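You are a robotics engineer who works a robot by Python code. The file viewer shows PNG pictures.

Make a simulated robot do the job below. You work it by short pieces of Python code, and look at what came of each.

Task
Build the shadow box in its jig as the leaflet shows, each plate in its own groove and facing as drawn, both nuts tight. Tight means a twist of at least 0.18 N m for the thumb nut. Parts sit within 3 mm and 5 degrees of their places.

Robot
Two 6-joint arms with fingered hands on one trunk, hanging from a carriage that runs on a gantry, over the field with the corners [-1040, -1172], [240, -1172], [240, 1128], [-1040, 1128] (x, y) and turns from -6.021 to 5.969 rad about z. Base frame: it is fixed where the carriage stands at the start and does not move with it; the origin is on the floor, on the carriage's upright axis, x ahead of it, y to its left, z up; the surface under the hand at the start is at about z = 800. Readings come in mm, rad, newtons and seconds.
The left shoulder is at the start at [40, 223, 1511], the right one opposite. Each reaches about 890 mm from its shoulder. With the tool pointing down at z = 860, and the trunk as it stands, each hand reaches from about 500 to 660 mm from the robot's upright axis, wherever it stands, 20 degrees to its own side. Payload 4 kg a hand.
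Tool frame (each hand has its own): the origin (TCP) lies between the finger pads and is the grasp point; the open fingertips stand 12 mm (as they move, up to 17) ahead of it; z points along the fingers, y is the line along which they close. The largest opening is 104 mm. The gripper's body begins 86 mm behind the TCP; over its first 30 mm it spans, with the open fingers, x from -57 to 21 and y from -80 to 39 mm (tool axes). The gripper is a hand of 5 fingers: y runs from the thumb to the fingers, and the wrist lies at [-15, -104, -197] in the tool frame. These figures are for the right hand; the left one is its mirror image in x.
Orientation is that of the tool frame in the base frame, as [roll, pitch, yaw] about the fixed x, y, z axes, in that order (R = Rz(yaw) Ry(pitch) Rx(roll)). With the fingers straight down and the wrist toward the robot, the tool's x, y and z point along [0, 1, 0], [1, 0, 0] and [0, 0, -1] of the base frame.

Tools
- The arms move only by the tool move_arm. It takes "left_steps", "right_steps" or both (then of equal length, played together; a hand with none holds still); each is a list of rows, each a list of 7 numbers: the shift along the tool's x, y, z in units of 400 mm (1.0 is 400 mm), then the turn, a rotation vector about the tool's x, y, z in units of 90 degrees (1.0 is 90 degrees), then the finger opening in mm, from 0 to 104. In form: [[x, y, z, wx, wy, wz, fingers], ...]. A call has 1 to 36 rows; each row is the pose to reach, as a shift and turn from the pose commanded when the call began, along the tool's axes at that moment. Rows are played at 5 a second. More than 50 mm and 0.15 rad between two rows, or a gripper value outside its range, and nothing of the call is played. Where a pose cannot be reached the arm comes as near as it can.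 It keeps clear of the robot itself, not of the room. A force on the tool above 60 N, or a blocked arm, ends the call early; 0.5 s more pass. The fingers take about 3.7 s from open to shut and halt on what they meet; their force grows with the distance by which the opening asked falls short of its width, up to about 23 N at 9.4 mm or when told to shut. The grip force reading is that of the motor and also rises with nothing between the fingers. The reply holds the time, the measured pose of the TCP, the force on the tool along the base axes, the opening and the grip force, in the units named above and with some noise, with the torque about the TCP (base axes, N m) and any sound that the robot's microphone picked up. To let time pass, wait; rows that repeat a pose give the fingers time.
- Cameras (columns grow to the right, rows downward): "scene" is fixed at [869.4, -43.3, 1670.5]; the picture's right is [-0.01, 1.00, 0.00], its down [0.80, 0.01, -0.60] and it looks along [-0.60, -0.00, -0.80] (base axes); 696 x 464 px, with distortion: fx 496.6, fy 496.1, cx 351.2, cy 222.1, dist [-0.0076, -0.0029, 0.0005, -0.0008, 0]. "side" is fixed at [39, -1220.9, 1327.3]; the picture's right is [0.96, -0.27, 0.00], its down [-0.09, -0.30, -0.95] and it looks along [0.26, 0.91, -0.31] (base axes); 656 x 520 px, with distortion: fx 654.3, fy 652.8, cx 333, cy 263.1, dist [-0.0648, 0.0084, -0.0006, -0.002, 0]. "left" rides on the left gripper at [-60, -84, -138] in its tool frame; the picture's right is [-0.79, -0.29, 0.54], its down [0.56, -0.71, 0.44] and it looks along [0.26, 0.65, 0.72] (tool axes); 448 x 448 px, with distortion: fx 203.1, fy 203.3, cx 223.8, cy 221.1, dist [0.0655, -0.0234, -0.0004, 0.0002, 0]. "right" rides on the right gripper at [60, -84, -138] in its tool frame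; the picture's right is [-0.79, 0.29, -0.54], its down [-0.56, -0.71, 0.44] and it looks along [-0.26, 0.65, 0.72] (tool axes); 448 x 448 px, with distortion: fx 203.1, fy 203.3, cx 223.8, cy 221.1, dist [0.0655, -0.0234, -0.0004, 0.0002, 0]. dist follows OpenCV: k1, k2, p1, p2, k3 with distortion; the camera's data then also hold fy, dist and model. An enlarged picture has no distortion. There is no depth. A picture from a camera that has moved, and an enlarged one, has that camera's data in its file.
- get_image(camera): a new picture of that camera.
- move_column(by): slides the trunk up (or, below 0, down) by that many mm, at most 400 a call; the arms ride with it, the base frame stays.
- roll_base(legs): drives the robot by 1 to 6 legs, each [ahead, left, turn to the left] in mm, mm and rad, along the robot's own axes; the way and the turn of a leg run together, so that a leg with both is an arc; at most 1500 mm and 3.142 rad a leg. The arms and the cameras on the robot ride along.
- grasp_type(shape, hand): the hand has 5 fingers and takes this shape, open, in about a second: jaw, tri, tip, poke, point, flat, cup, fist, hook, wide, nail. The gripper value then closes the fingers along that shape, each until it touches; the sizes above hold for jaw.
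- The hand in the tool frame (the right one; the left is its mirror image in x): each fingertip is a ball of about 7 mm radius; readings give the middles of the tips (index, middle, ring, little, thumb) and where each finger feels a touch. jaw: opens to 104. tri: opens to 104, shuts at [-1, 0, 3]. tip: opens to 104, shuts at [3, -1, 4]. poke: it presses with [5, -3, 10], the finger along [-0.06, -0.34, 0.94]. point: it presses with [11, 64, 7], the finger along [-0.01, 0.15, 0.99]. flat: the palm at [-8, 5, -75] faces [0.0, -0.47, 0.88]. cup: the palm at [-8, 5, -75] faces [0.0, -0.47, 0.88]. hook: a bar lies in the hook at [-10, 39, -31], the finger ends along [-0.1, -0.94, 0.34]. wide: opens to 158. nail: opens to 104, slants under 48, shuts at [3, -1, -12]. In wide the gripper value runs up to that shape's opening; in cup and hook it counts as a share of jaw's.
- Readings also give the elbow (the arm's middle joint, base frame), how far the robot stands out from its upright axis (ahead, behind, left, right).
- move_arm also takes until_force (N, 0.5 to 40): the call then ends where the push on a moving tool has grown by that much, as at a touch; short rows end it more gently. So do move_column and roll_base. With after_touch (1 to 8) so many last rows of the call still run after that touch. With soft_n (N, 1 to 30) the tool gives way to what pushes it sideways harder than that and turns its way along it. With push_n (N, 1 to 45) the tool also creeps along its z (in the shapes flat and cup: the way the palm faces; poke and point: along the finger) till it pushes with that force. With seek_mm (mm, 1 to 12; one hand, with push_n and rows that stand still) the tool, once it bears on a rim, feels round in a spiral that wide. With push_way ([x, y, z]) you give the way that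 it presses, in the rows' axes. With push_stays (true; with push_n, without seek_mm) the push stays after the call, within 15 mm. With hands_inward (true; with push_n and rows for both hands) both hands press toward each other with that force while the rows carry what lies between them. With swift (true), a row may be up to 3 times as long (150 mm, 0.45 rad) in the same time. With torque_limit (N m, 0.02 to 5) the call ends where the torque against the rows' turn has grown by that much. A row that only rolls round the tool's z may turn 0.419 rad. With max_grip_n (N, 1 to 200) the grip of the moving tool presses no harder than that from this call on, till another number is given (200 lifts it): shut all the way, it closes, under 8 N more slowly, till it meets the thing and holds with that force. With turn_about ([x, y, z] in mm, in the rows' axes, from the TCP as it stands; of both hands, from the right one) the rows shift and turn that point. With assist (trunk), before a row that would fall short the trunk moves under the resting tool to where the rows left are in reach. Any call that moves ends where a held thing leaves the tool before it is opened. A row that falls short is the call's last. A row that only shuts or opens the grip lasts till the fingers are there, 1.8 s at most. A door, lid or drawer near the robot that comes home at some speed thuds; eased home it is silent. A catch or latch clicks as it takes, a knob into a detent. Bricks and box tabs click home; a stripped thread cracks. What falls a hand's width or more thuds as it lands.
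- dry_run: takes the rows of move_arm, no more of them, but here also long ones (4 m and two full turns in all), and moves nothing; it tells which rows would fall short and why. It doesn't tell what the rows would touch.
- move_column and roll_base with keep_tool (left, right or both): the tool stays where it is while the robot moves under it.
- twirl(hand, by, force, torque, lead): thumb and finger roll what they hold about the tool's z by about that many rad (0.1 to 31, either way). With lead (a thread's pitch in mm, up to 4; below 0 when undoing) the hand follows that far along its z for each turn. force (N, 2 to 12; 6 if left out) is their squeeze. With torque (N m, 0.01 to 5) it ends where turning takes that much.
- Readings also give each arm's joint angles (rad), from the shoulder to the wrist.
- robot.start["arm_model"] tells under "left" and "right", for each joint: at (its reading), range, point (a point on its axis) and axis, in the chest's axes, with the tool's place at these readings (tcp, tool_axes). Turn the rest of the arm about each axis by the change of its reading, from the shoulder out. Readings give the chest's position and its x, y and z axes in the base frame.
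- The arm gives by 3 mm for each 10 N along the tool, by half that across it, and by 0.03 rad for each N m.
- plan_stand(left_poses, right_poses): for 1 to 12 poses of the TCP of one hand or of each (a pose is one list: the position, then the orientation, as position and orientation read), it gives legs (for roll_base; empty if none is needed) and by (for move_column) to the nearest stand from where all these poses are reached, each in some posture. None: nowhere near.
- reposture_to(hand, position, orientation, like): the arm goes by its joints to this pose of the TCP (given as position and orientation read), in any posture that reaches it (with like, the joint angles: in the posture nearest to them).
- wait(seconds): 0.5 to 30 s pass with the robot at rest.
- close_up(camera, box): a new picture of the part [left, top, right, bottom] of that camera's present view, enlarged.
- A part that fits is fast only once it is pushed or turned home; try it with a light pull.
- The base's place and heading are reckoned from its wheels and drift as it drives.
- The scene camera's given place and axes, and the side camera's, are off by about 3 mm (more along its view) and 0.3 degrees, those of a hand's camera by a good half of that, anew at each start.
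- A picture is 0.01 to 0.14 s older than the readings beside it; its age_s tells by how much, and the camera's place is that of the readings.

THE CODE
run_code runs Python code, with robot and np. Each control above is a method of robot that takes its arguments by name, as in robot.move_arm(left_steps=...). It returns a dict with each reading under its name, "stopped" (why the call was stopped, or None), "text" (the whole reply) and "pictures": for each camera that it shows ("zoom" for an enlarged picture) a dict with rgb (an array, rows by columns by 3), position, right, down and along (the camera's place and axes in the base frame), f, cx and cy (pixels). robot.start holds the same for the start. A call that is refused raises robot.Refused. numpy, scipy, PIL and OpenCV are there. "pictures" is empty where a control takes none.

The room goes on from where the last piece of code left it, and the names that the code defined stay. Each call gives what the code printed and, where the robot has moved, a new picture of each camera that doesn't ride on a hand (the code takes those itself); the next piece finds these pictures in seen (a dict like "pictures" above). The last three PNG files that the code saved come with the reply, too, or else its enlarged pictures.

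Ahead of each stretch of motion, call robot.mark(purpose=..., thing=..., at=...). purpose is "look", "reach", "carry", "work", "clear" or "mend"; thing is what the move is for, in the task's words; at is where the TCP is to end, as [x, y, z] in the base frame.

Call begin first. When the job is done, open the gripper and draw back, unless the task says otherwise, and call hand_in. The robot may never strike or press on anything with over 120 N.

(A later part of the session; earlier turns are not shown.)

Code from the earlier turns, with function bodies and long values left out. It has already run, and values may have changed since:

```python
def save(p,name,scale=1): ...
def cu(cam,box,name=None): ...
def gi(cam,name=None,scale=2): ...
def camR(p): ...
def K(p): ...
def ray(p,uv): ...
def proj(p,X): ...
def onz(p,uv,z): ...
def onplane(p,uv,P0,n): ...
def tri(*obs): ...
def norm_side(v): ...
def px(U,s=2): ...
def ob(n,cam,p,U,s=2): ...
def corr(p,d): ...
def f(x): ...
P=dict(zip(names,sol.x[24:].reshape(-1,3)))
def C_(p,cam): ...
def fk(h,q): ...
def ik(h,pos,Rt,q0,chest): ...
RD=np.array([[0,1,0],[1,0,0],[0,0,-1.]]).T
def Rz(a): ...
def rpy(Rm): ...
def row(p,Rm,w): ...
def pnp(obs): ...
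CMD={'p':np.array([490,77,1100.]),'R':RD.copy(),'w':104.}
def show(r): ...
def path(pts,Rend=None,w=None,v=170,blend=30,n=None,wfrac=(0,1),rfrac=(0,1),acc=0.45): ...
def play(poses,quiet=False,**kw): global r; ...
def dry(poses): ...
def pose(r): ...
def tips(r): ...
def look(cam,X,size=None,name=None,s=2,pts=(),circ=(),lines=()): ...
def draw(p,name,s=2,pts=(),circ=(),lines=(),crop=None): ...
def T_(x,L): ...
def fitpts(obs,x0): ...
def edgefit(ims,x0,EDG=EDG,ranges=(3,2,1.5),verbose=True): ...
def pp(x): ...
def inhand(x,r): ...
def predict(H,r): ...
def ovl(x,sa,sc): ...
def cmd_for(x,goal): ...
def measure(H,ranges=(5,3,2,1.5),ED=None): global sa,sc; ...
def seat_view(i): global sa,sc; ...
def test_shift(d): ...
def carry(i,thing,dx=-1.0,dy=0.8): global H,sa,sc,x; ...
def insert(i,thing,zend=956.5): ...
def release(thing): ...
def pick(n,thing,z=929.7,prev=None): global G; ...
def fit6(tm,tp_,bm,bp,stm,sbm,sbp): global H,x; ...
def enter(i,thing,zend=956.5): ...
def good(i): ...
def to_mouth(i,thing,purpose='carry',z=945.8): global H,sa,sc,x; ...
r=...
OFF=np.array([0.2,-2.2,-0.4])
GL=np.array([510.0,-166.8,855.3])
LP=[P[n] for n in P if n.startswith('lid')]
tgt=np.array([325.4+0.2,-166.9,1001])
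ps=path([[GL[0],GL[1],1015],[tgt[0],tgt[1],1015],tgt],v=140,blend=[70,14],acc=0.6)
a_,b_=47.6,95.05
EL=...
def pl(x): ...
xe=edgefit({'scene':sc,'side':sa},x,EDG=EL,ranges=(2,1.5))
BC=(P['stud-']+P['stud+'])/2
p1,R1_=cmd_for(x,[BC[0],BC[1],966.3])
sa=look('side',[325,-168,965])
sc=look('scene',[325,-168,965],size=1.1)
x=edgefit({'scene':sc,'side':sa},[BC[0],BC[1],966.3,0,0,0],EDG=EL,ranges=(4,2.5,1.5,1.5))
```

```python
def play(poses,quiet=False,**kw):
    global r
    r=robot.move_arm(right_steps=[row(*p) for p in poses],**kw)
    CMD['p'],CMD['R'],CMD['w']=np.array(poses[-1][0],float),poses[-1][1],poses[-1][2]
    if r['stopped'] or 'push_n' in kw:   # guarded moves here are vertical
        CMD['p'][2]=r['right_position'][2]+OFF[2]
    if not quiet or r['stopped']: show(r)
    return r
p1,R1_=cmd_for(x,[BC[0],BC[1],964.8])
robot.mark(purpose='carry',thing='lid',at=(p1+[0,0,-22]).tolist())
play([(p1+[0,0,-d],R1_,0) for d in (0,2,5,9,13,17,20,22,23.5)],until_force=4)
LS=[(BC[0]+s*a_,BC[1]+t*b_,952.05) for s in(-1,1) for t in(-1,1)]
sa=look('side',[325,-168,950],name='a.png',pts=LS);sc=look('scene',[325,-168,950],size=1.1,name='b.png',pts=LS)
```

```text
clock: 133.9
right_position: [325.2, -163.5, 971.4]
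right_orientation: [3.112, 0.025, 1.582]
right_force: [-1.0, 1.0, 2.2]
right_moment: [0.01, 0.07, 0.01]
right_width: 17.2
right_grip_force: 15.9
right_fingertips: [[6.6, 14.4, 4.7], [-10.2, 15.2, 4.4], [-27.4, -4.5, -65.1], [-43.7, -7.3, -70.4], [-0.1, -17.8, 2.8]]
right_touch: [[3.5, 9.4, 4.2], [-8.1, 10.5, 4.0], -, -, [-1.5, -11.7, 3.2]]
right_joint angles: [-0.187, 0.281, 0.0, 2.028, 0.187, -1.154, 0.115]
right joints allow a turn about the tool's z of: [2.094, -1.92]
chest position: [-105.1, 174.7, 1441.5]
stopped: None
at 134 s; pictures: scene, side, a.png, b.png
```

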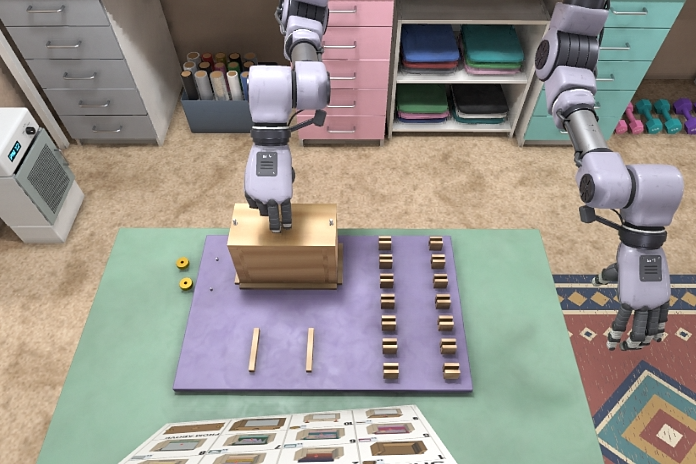

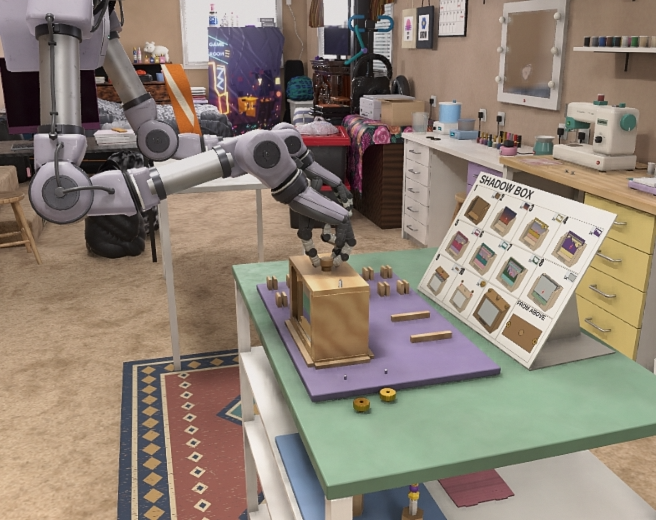

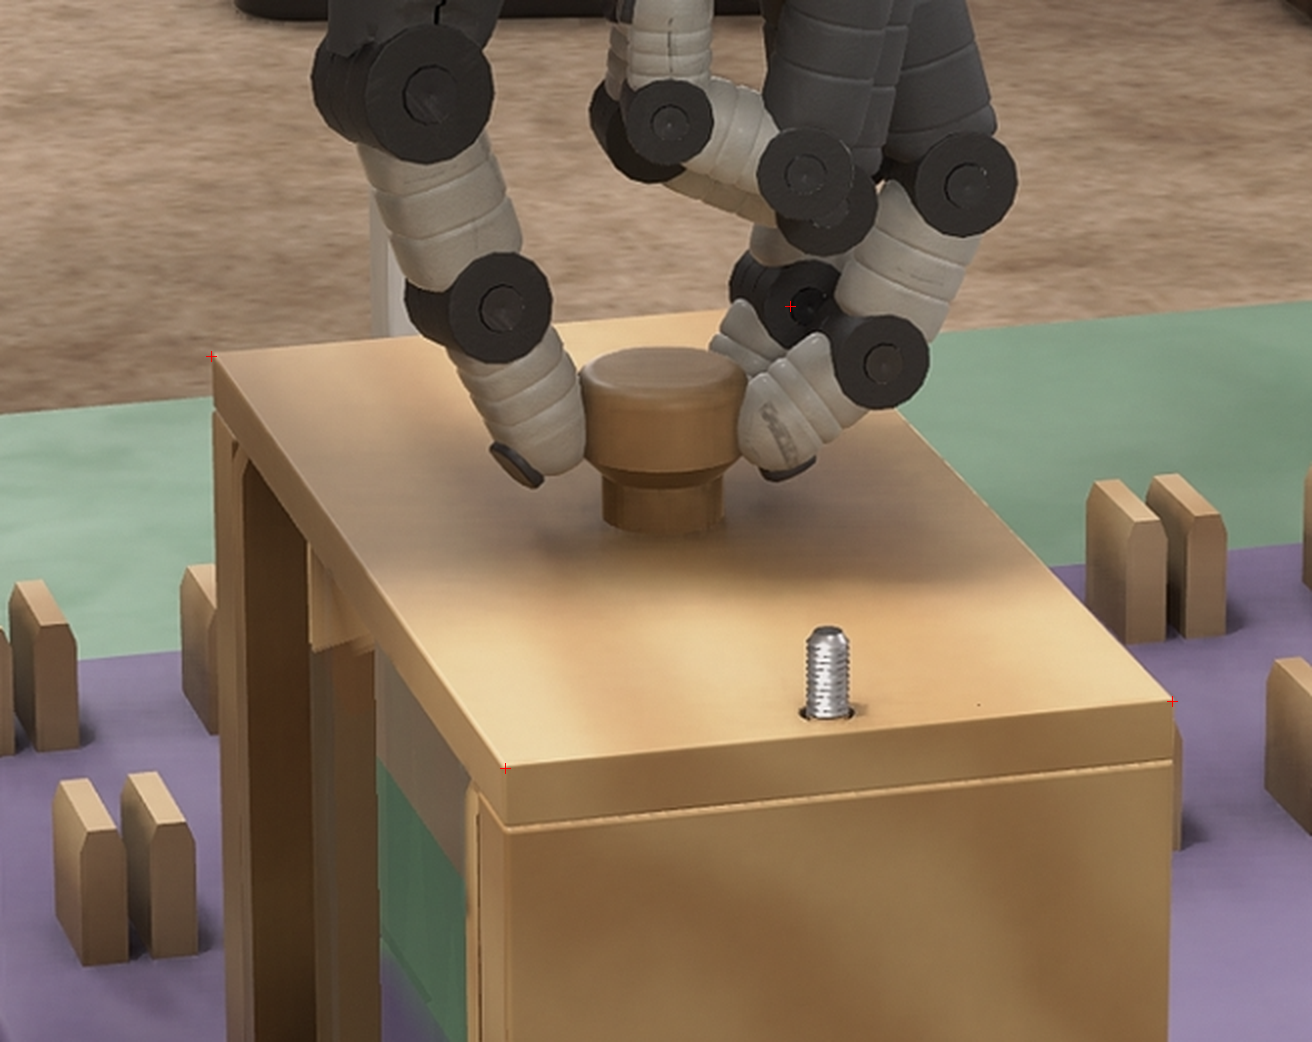

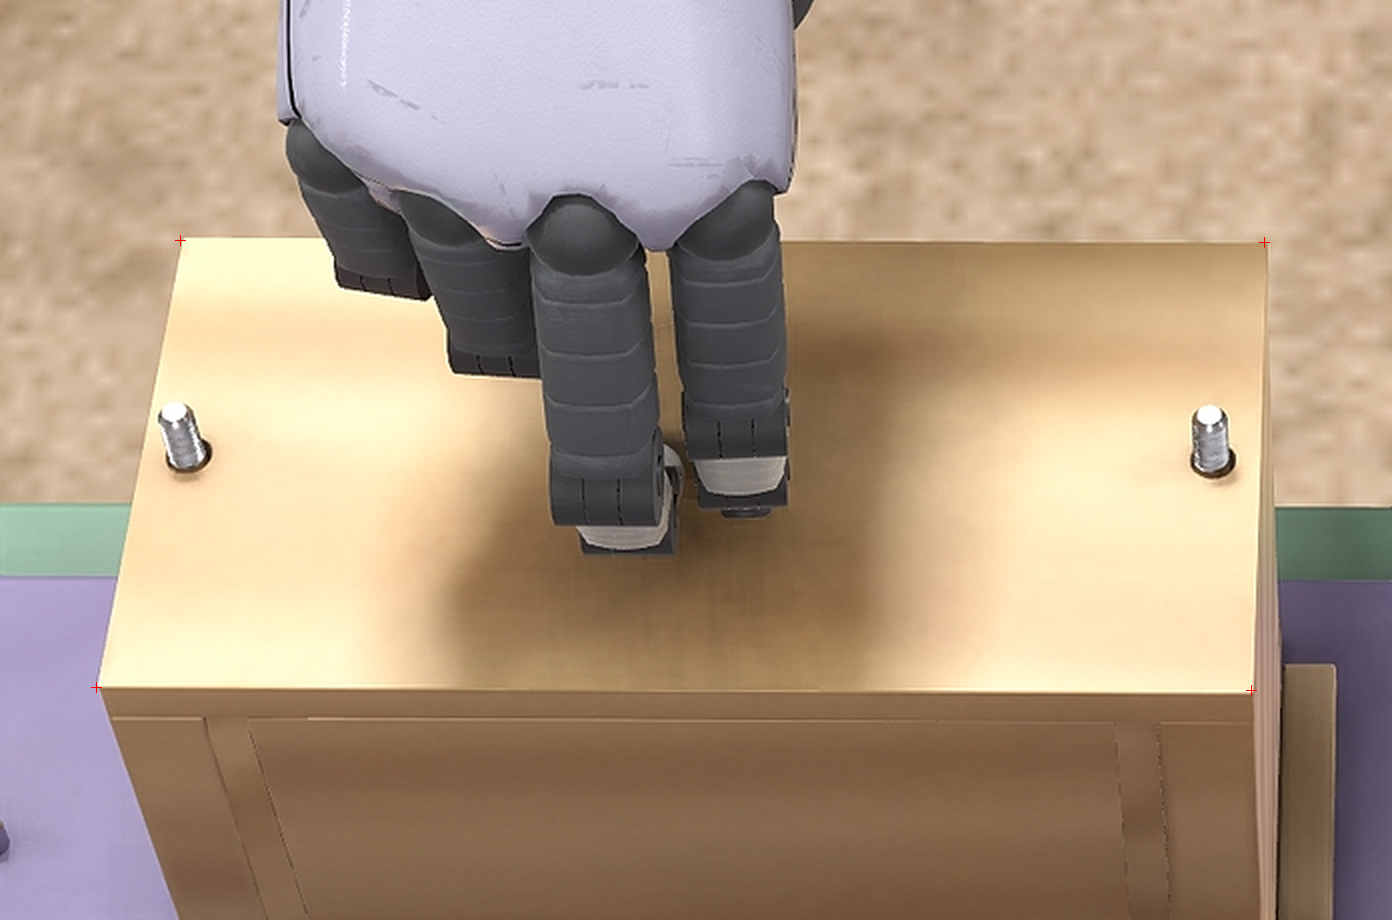

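```python
c=CMD['p'].copy();print(c)
robot.mark(purpose='clear',thing='lid',at=[c[0],c[1],1005])
play([(c,CMD['R'],38)],quiet=True);print(r['right_width'],r['right_position'])
N2=P['nut2']
robot.mark(purpose='reach',thing='thumb nut',at=[N2[0],N2[1]-3,813])
ps=path([[c[0],c[1],1008],[N2[0],-365,1008],[N2[0],N2[1]-3,980]],Rend=RD,w=70,v=160,blend=[22,28],wfrac=(.15,1),rfrac=(.15,1),acc=.5)
dry(ps);play(ps,quiet=True)
r=robot.grasp_type(shape='tip',hand='right');CMD['w']=104;show(r)
ps=path([[N2[0]+0.5,N2[1]-3,835]],w=38,n=11,wfrac=(0,.85),acc=.6);dry(ps);play(ps)
sa=look('side',[N2[0],N2[1],835],name='a.png',circ=[(t+OFF,7) for t in tips(r)],pts=[N2])
sc=look('scene',[N2[0],N2[1],835],name='b.png',circ=[(t+OFF,7) for t in tips(r)],pts=[N2])
R6=cu('right',[150,195,290,335]);draw(R6,'c.png',2);
```

```text
[ 324.95 -165.64  969.01]
38.1 [325.2, -164.0, 970.2]
every row is in reach
right fingertips at the last pose, as now bent (base frame): [[394.0, -366.0, 976.0], [394.0, -384.0, 976.0], [362.0, -400.0, 1036.0], [360.0, -416.0, 1042.0], [341.0, -374.0, 978.0]]
clock: 138.9
right_position: [369.2, -376.3, 981.4]
right_orientation: [-3.137, 0.002, 1.568]
right_force: [0.4, 0.3, -1.0]
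right_moment: [0.02, 0.02, 0.0]
right_width: 102.3
right_grip_force: 0.1
right_fingertips: [[11.4, 56.7, 3.3], [-9.8, -3.4, -44.5], [-25.7, -7.4, -54.9], [-41.8, -9.4, -62.9], [0.7, -58.7, 2.0]]
right_joint angles: [-0.038, 0.84, 0.0, 1.573, 0.834, -0.894, 0.005]
chest position: [-105.0, 174.7, 1441.4]
stopped: None
every row is in reach
right fingertips at the last pose, as now bent (base frame): [[425.0, -363.0, 831.0], [365.0, -384.0, 880.0], [362.0, -400.0, 890.0], [360.0, -416.0, 897.0], [310.0, -374.0, 834.0]]
clock: 141.6
right_position: [368.7, -374.2, 835.3]
right_orientation: [-3.137, 0.002, 1.568]
right_force: [0.0, 0.3, 0.3]
right_moment: [0.03, -0.01, -0.01]
right_width: 35.6
right_grip_force: 0.1
right_fingertips: [[6.5, 18.7, 2.8], [-9.7, -2.9, -49.7], [-26.0, -7.0, -56.9], [-42.2, -10.2, -62.8], [1.3, -25.1, 2.0]]
right_joint angles: [0.169, 0.567, 0.0, 1.035, 0.853, -0.684, -0.445]
right joints allow a turn about the tool's z of: [1.92, -0.524]
chest position: [-105.1, 174.7, 1441.4]
stopped: None
at 142 s; pictures: scene, side, a.png, b.png, c.png
```

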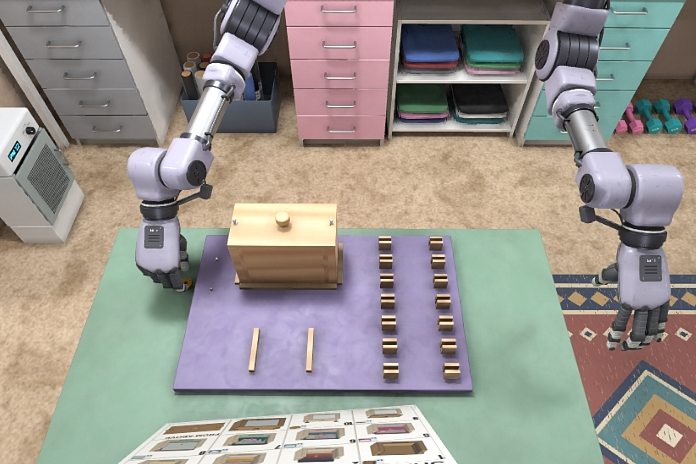

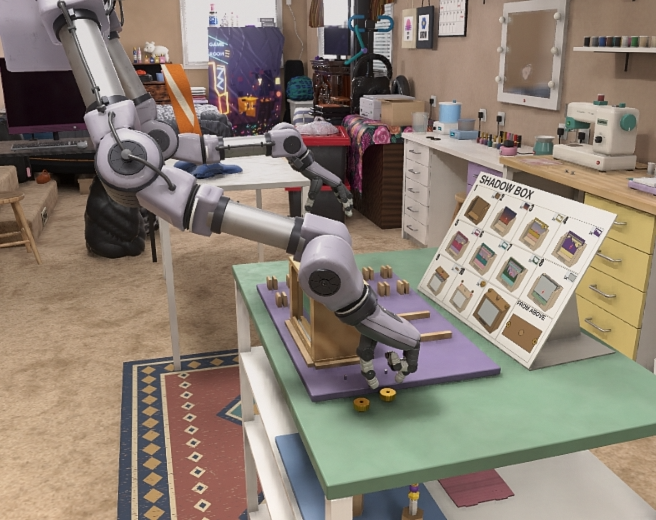

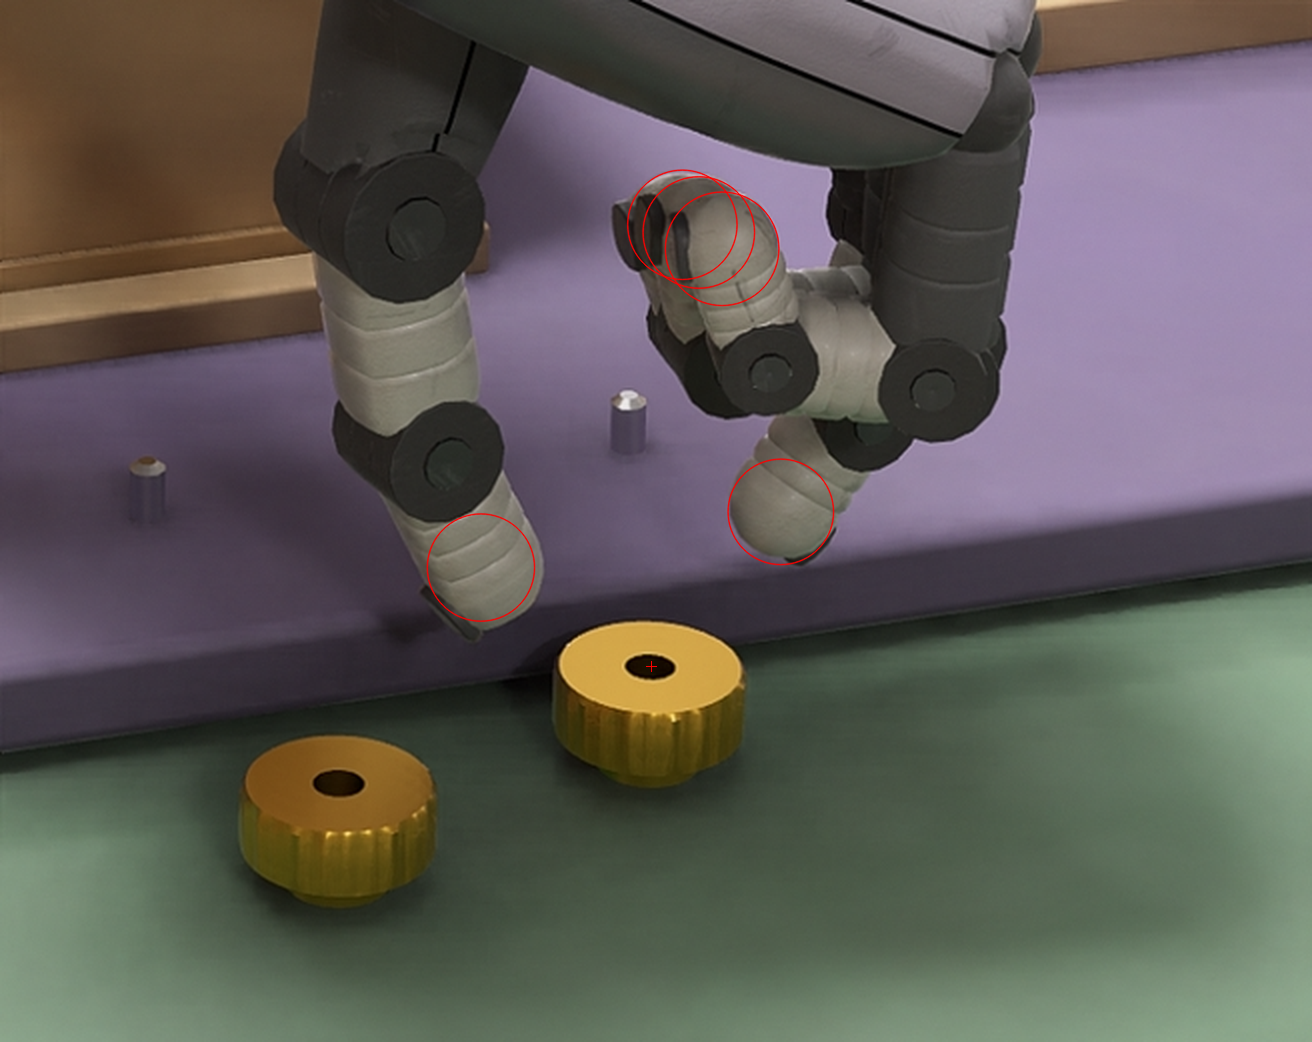

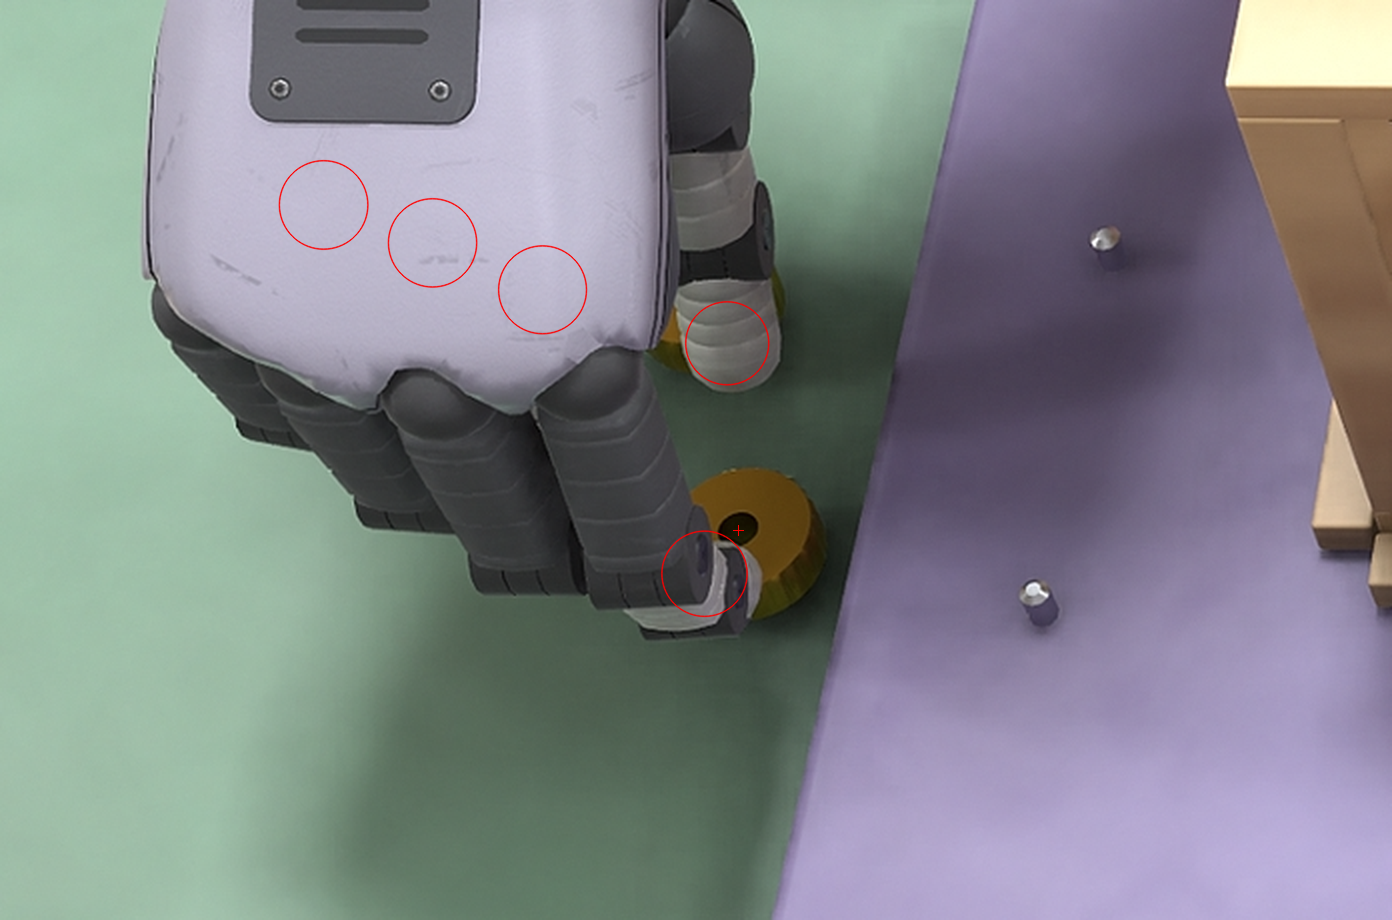

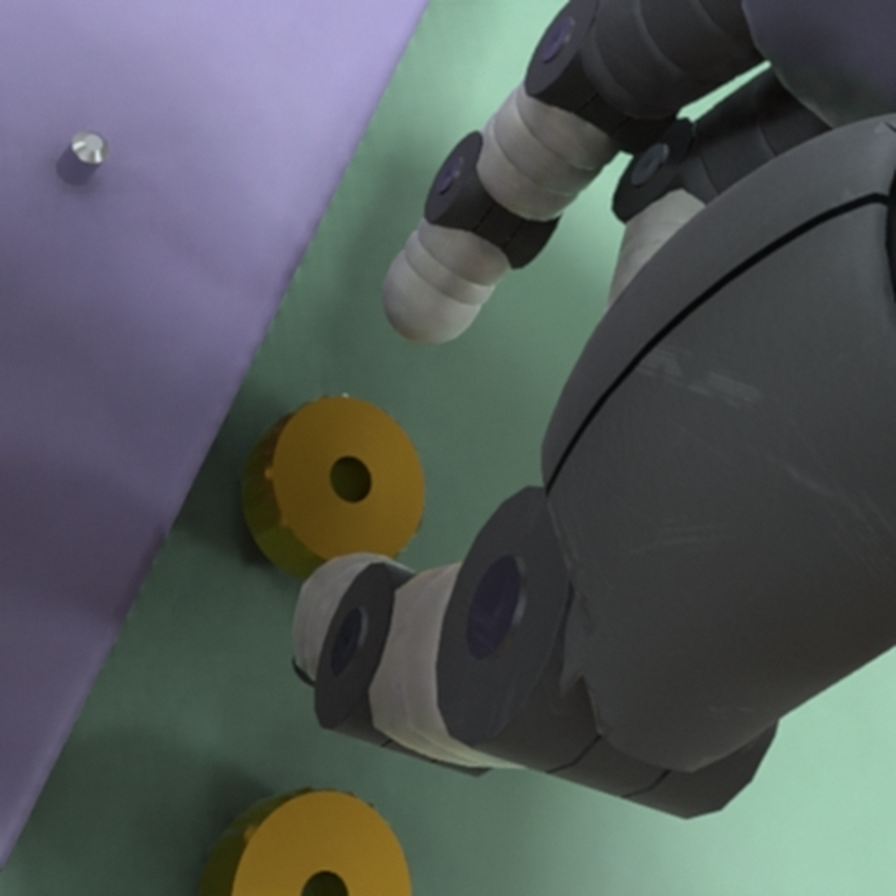

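```python
OFF=np.array([0.3,-1.6,-0.3])
CMD['p']=CMD['p']+[-0.1,0.7,0]
GN=np.array([371.0,-377.05,812.0])
robot.mark(purpose='reach',thing='thumb nut',at=GN.tolist())
play(path([[GN[0],GN[1],826],GN],w=41,n=5,blend=5,wfrac=(0,.3)))
def nutview(X,pts=(),tipsc=True):
    global sa,sc,R6
    cc=[(t+OFF,7) for t in tips(r)[[0,4]]] if tipsc else ()
    sa=look('side',X,name='a.png',circ=cc,pts=pts);sc=look('scene',X,name='b.png',circ=cc,pts=pts)
    R6=cu('right',[180,225,260,305]);draw(R6,'c.png',2)
nutview(N2,[N2])
```

```text
clock: 143.0
right_position: [370.3, -375.9, 813.7]
right_orientation: [-3.137, 0.002, 1.568]
right_force: [0.2, -0.4, -0.9]
right_moment: [-0.01, -0.02, 0.03]
right_width: 41.4
right_grip_force: 0.0
right_fingertips: [[8.0, 25.6, 2.9], [-10.2, -2.7, -47.3], [-25.7, -7.3, -55.8], [-42.9, -10.2, -61.8], [0.3, -29.0, 2.9]]
right_joint angles: [0.25, 0.538, 0.0, 0.874, 0.913, -0.639, -0.579]
right joints allow a turn about the tool's z of: [1.745, -0.175]
chest position: [-104.9, 174.7, 1441.4]
stopped: None
at 143 s; pictures: scene, side, a.png, b.png, c.png
```

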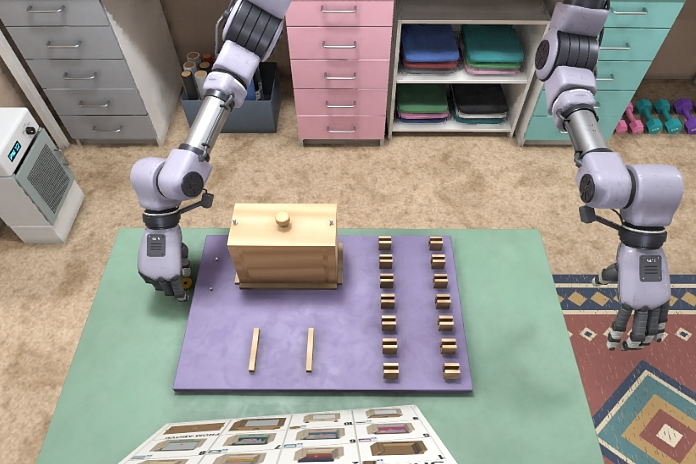

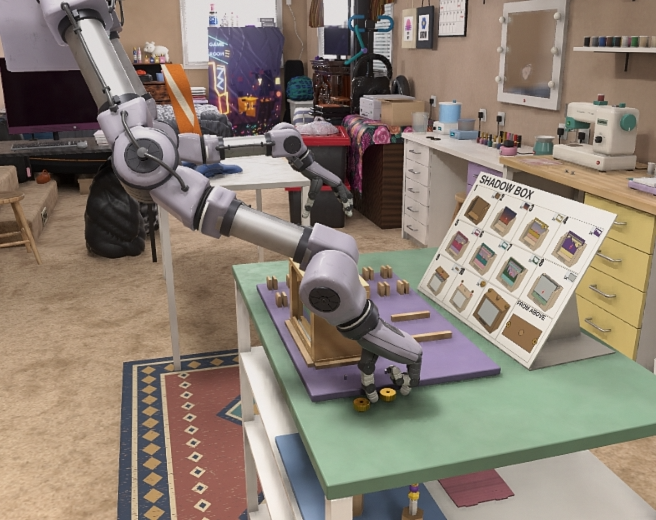

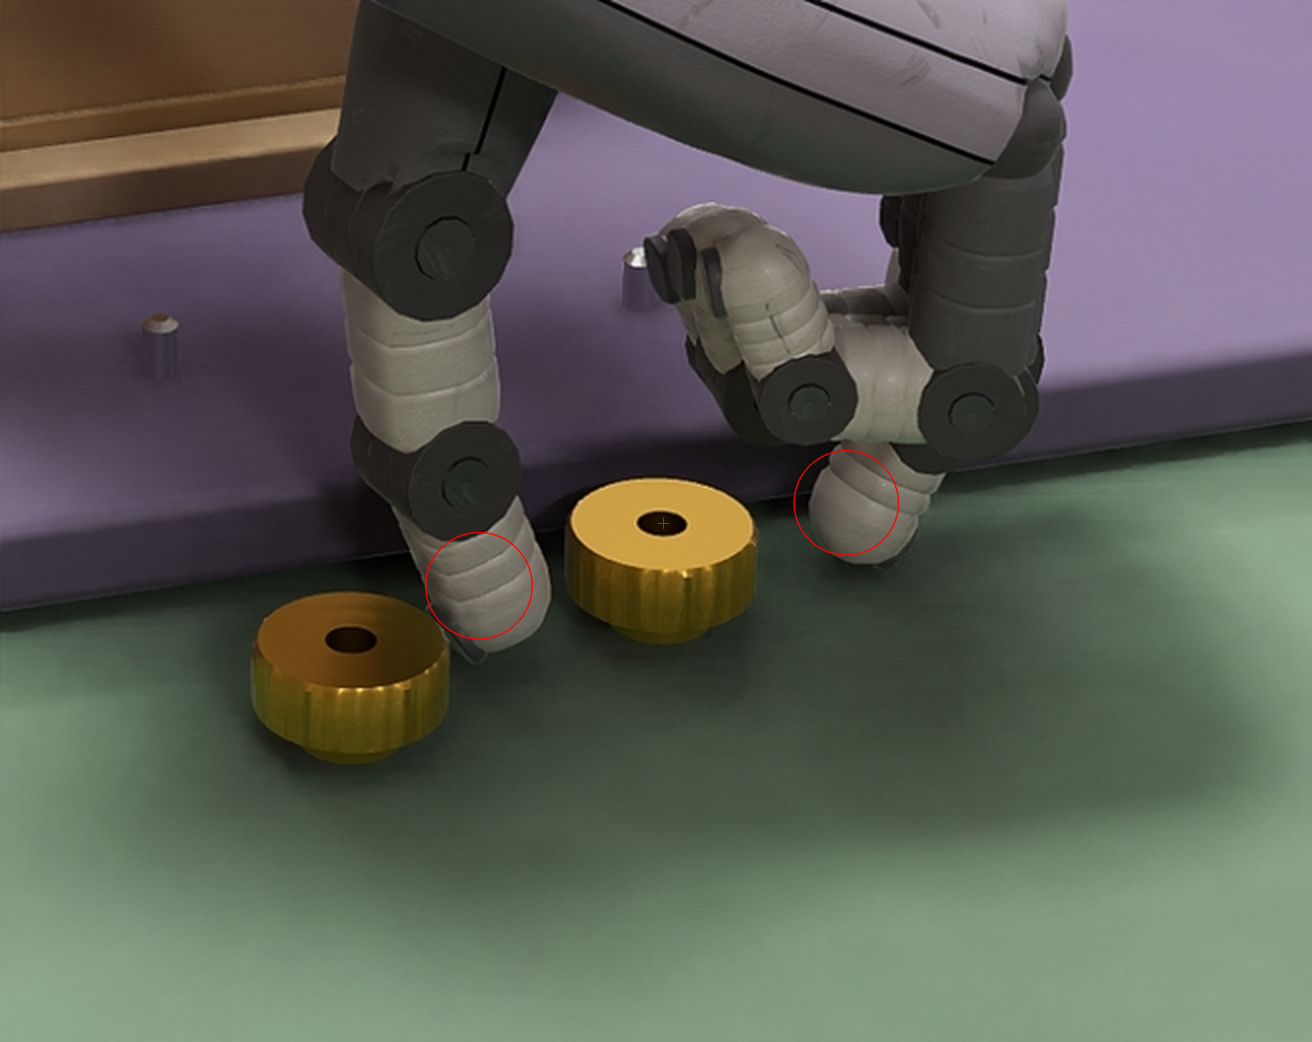

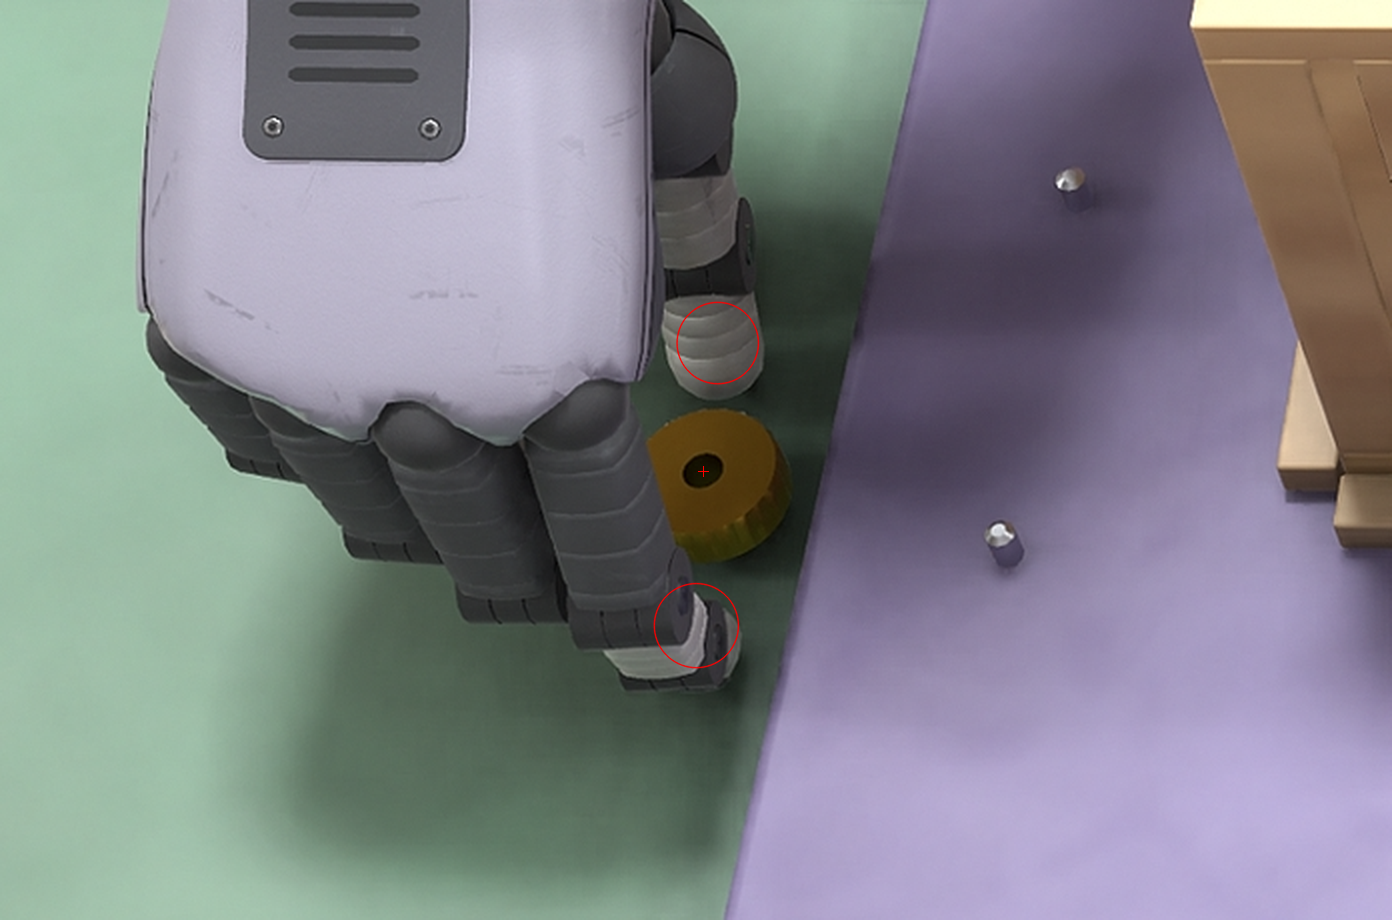

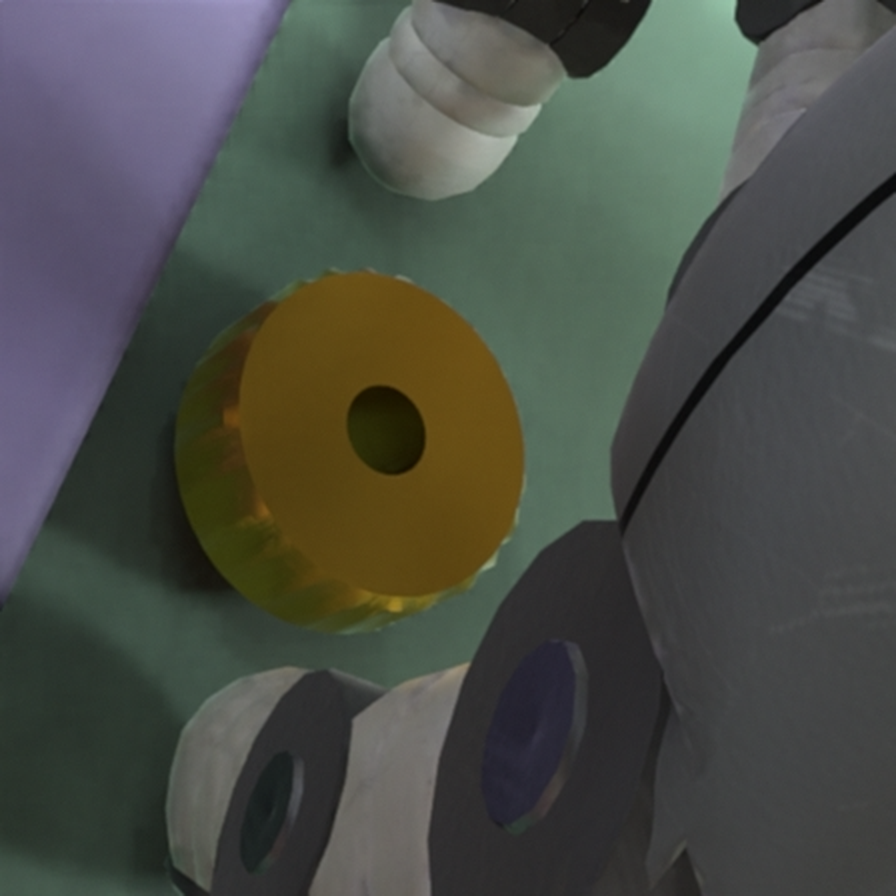

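```python
th=tri((sa,px((490,592))),(sc,px((714,350))));ix=tri((sa,px((860,512))),(sc,px((698,635))));print(th,ix,(th[0]+ix[0])/2,N2)
m=(th[0]+ix[0])/2
dxy=np.array([N2[0]-0.2-(m[0]+0.6-1.0),N2[1]-(m[1]-0.5),809.0-m[2]]);print(dxy)
dxy=np.clip(dxy,-2,2)
GN=GN+dxy
play([(GN,RD,36),(GN,RD,0)],max_grip_n=8)
nutview(N2,[N2],False)
```

```text
(array([ 342.85, -377.76,  809.84]), array([0.15, 0.15])) (array([ 397.81, -369.62,  808.89]), array([0.49, 0.49])) [ 370.33 -373.69  809.36] [ 368.7  -373.25  813.56]
[-1.43  0.94 -0.36]
clock: 145.1
right_position: [369.2, -375.1, 811.3]
right_orientation: [-3.137, 0.002, 1.568]
right_force: [-0.3, -1.4, 0.4]
right_moment: [-0.01, 0.0, 0.01]
right_width: 22.5
right_grip_force: 3.3
right_fingertips: [[6.9, 17.2, 4.2], [-9.7, -3.1, -52.9], [-25.9, -6.7, -62.1], [-42.2, -9.4, -66.3], [-0.4, -18.8, 3.1]]
right_touch: [[5.0, 12.0, 3.9], -, -, -, [0.8, -14.0, 4.9]]
right_joint angles: [0.239, 0.538, 0.0, 0.885, 0.911, -0.635, -0.572]
right joints allow a turn about the tool's z of: [1.745, -0.349]
chest position: [-105.0, 174.7, 1441.4]
stopped: None
at 145 s; pictures: scene, side, a.png, b.png, c.png
```

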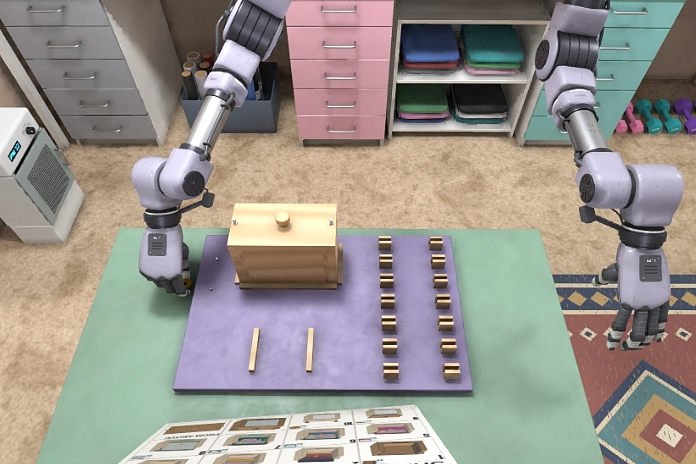

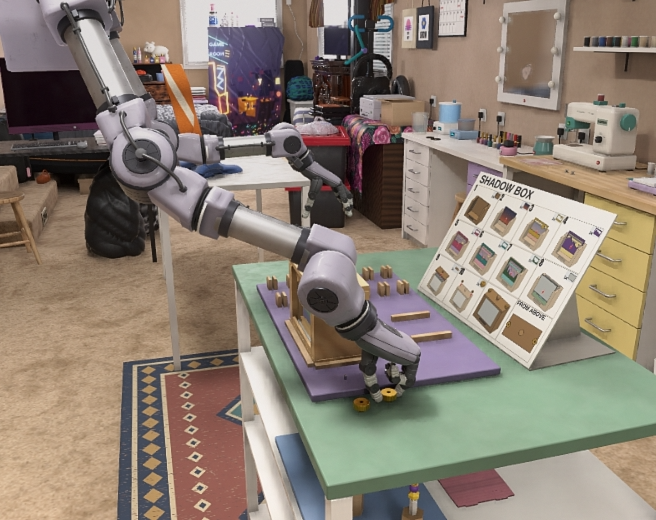

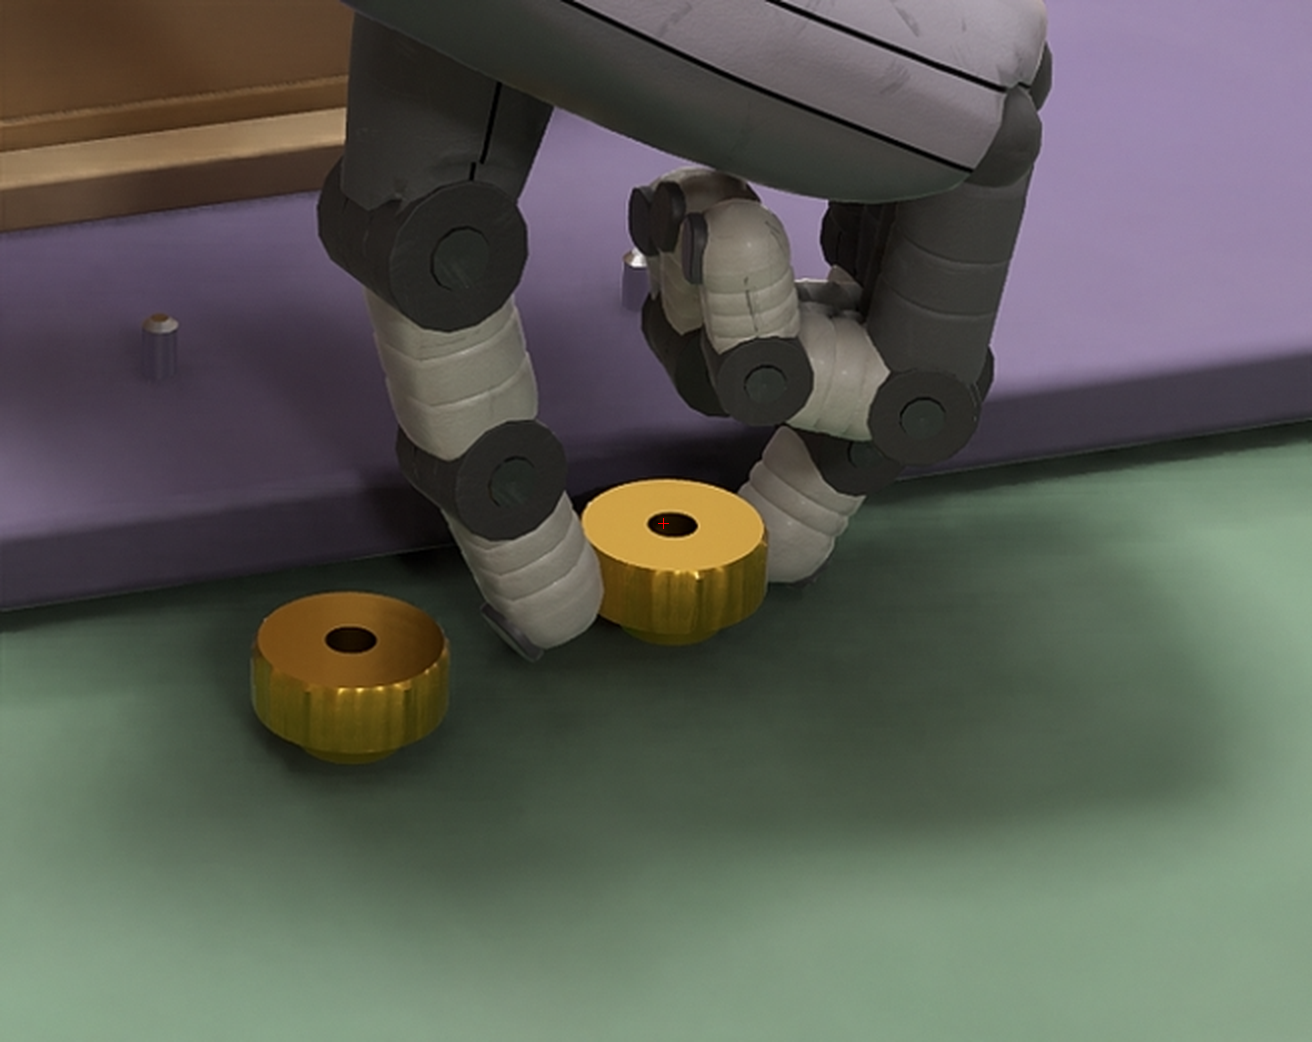

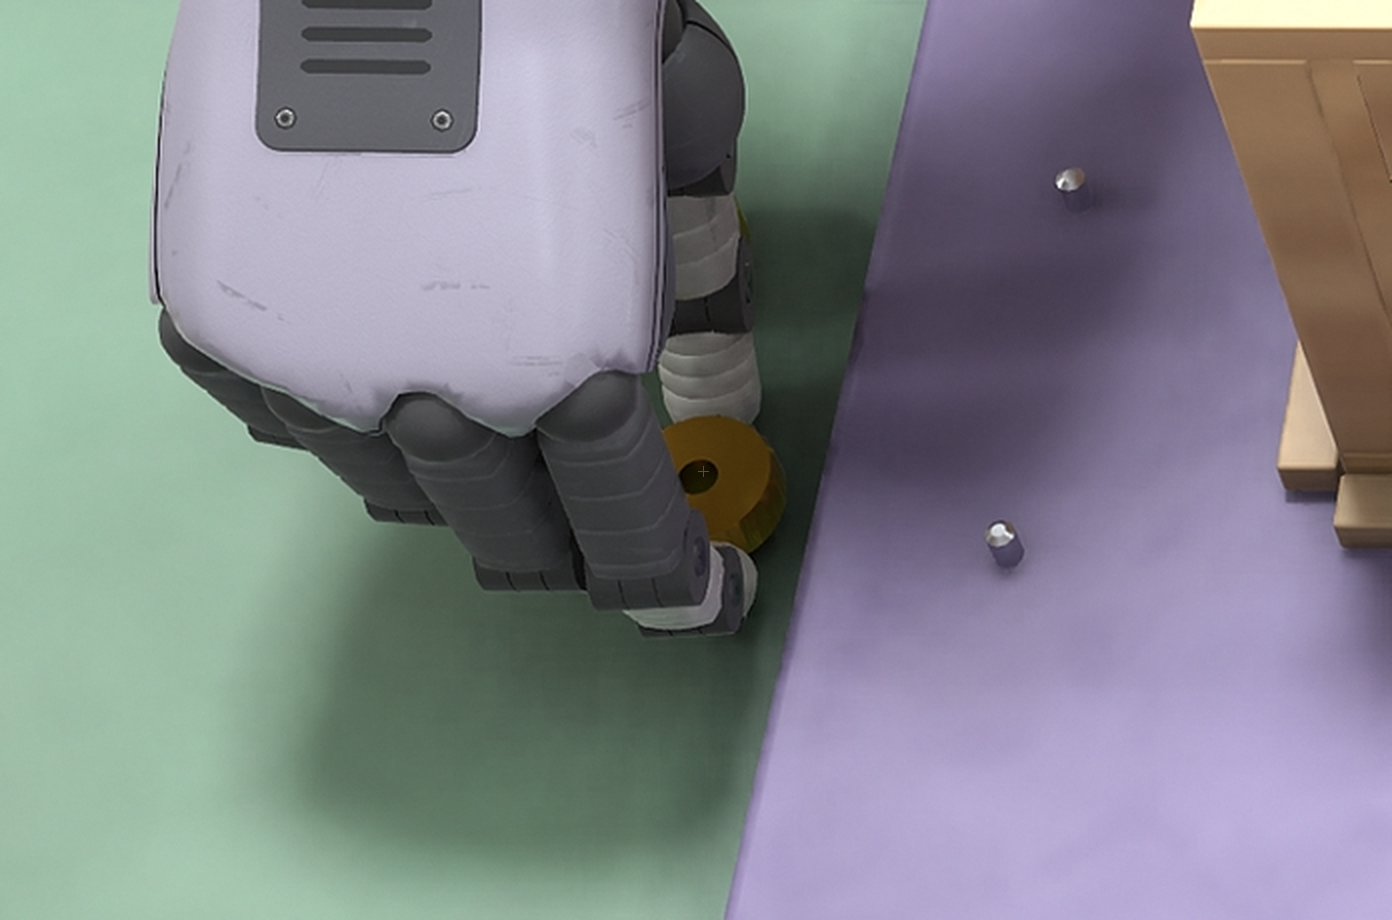

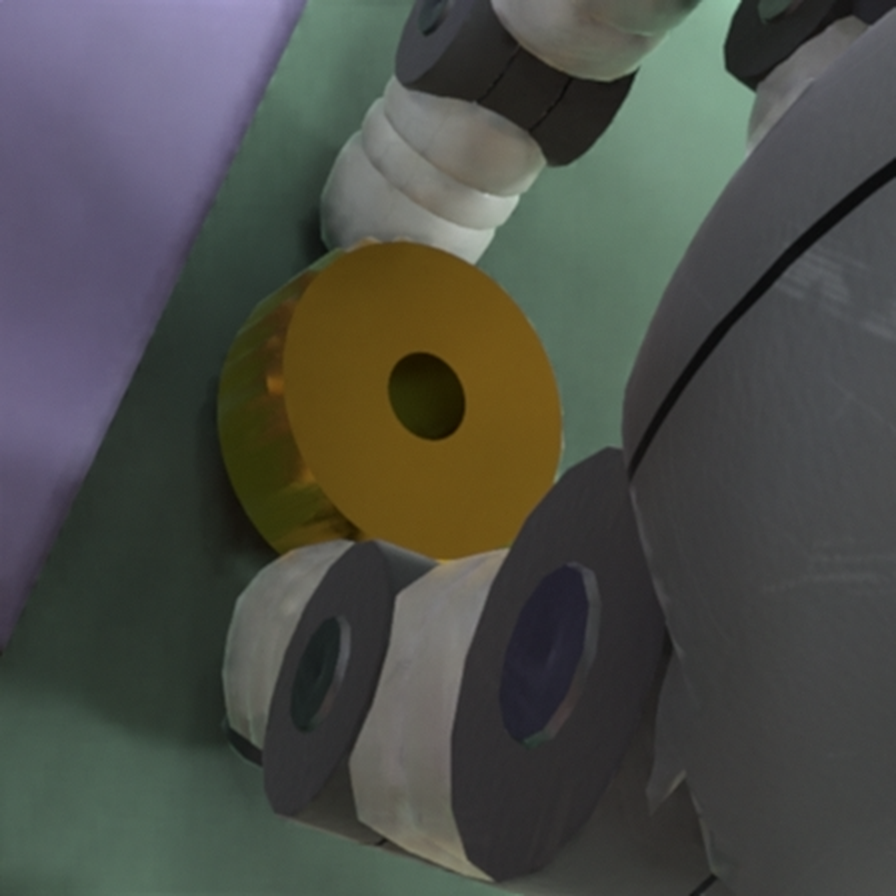

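```python
NO=np.array([0.3,2.3,1.9]);S=P['stud-']
tgt=np.array([S[0]-NO[0],S[1]-NO[1],982.5])
robot.mark(purpose='carry',thing='thumb nut',at=tgt.tolist())
ps=path([[GN[0],GN[1],1000],[tgt[0],tgt[1],1000],tgt],v=140,blend=[60,17],acc=0.8);dry(ps);play(ps)
nutview(S+[0,0,10],[S],False)
```

```text
every row is in reach
right fingertips at the last pose, as now bent (base frame): [[342.0, -249.0, 979.0], [322.0, -266.0, 1036.0], [318.0, -282.0, 1045.0], [315.0, -298.0, 1049.0], [306.0, -256.0, 980.0]]
clock: 148.5
right_position: [325.7, -256.4, 983.1]
right_orientation: [-3.137, 0.002, 1.568]
right_force: [-0.1, 0.1, -1.1]
right_moment: [0.0, -0.02, -0.02]
right_width: 22.1
right_grip_force: 3.8
right_fingertips: [[6.9, 17.2, 4.2], [-10.9, -2.8, -56.5], [-27.7, -5.4, -62.7], [-42.0, -8.0, -67.7], [-0.4, -18.8, 3.1]]
right_touch: [[5.5, 11.5, 4.2], -, -, -, [1.5, -11.4, 3.5]]
right_joint angles: [-0.239, 0.686, 0.0, 1.955, 0.492, -1.014, 0.286]
right joints allow a turn about the tool's z of: [2.094, -1.92]
chest position: [-105.1, 174.6, 1441.4]
stopped: None
at 149 s; pictures: scene, side, a.png, b.png, c.png
```

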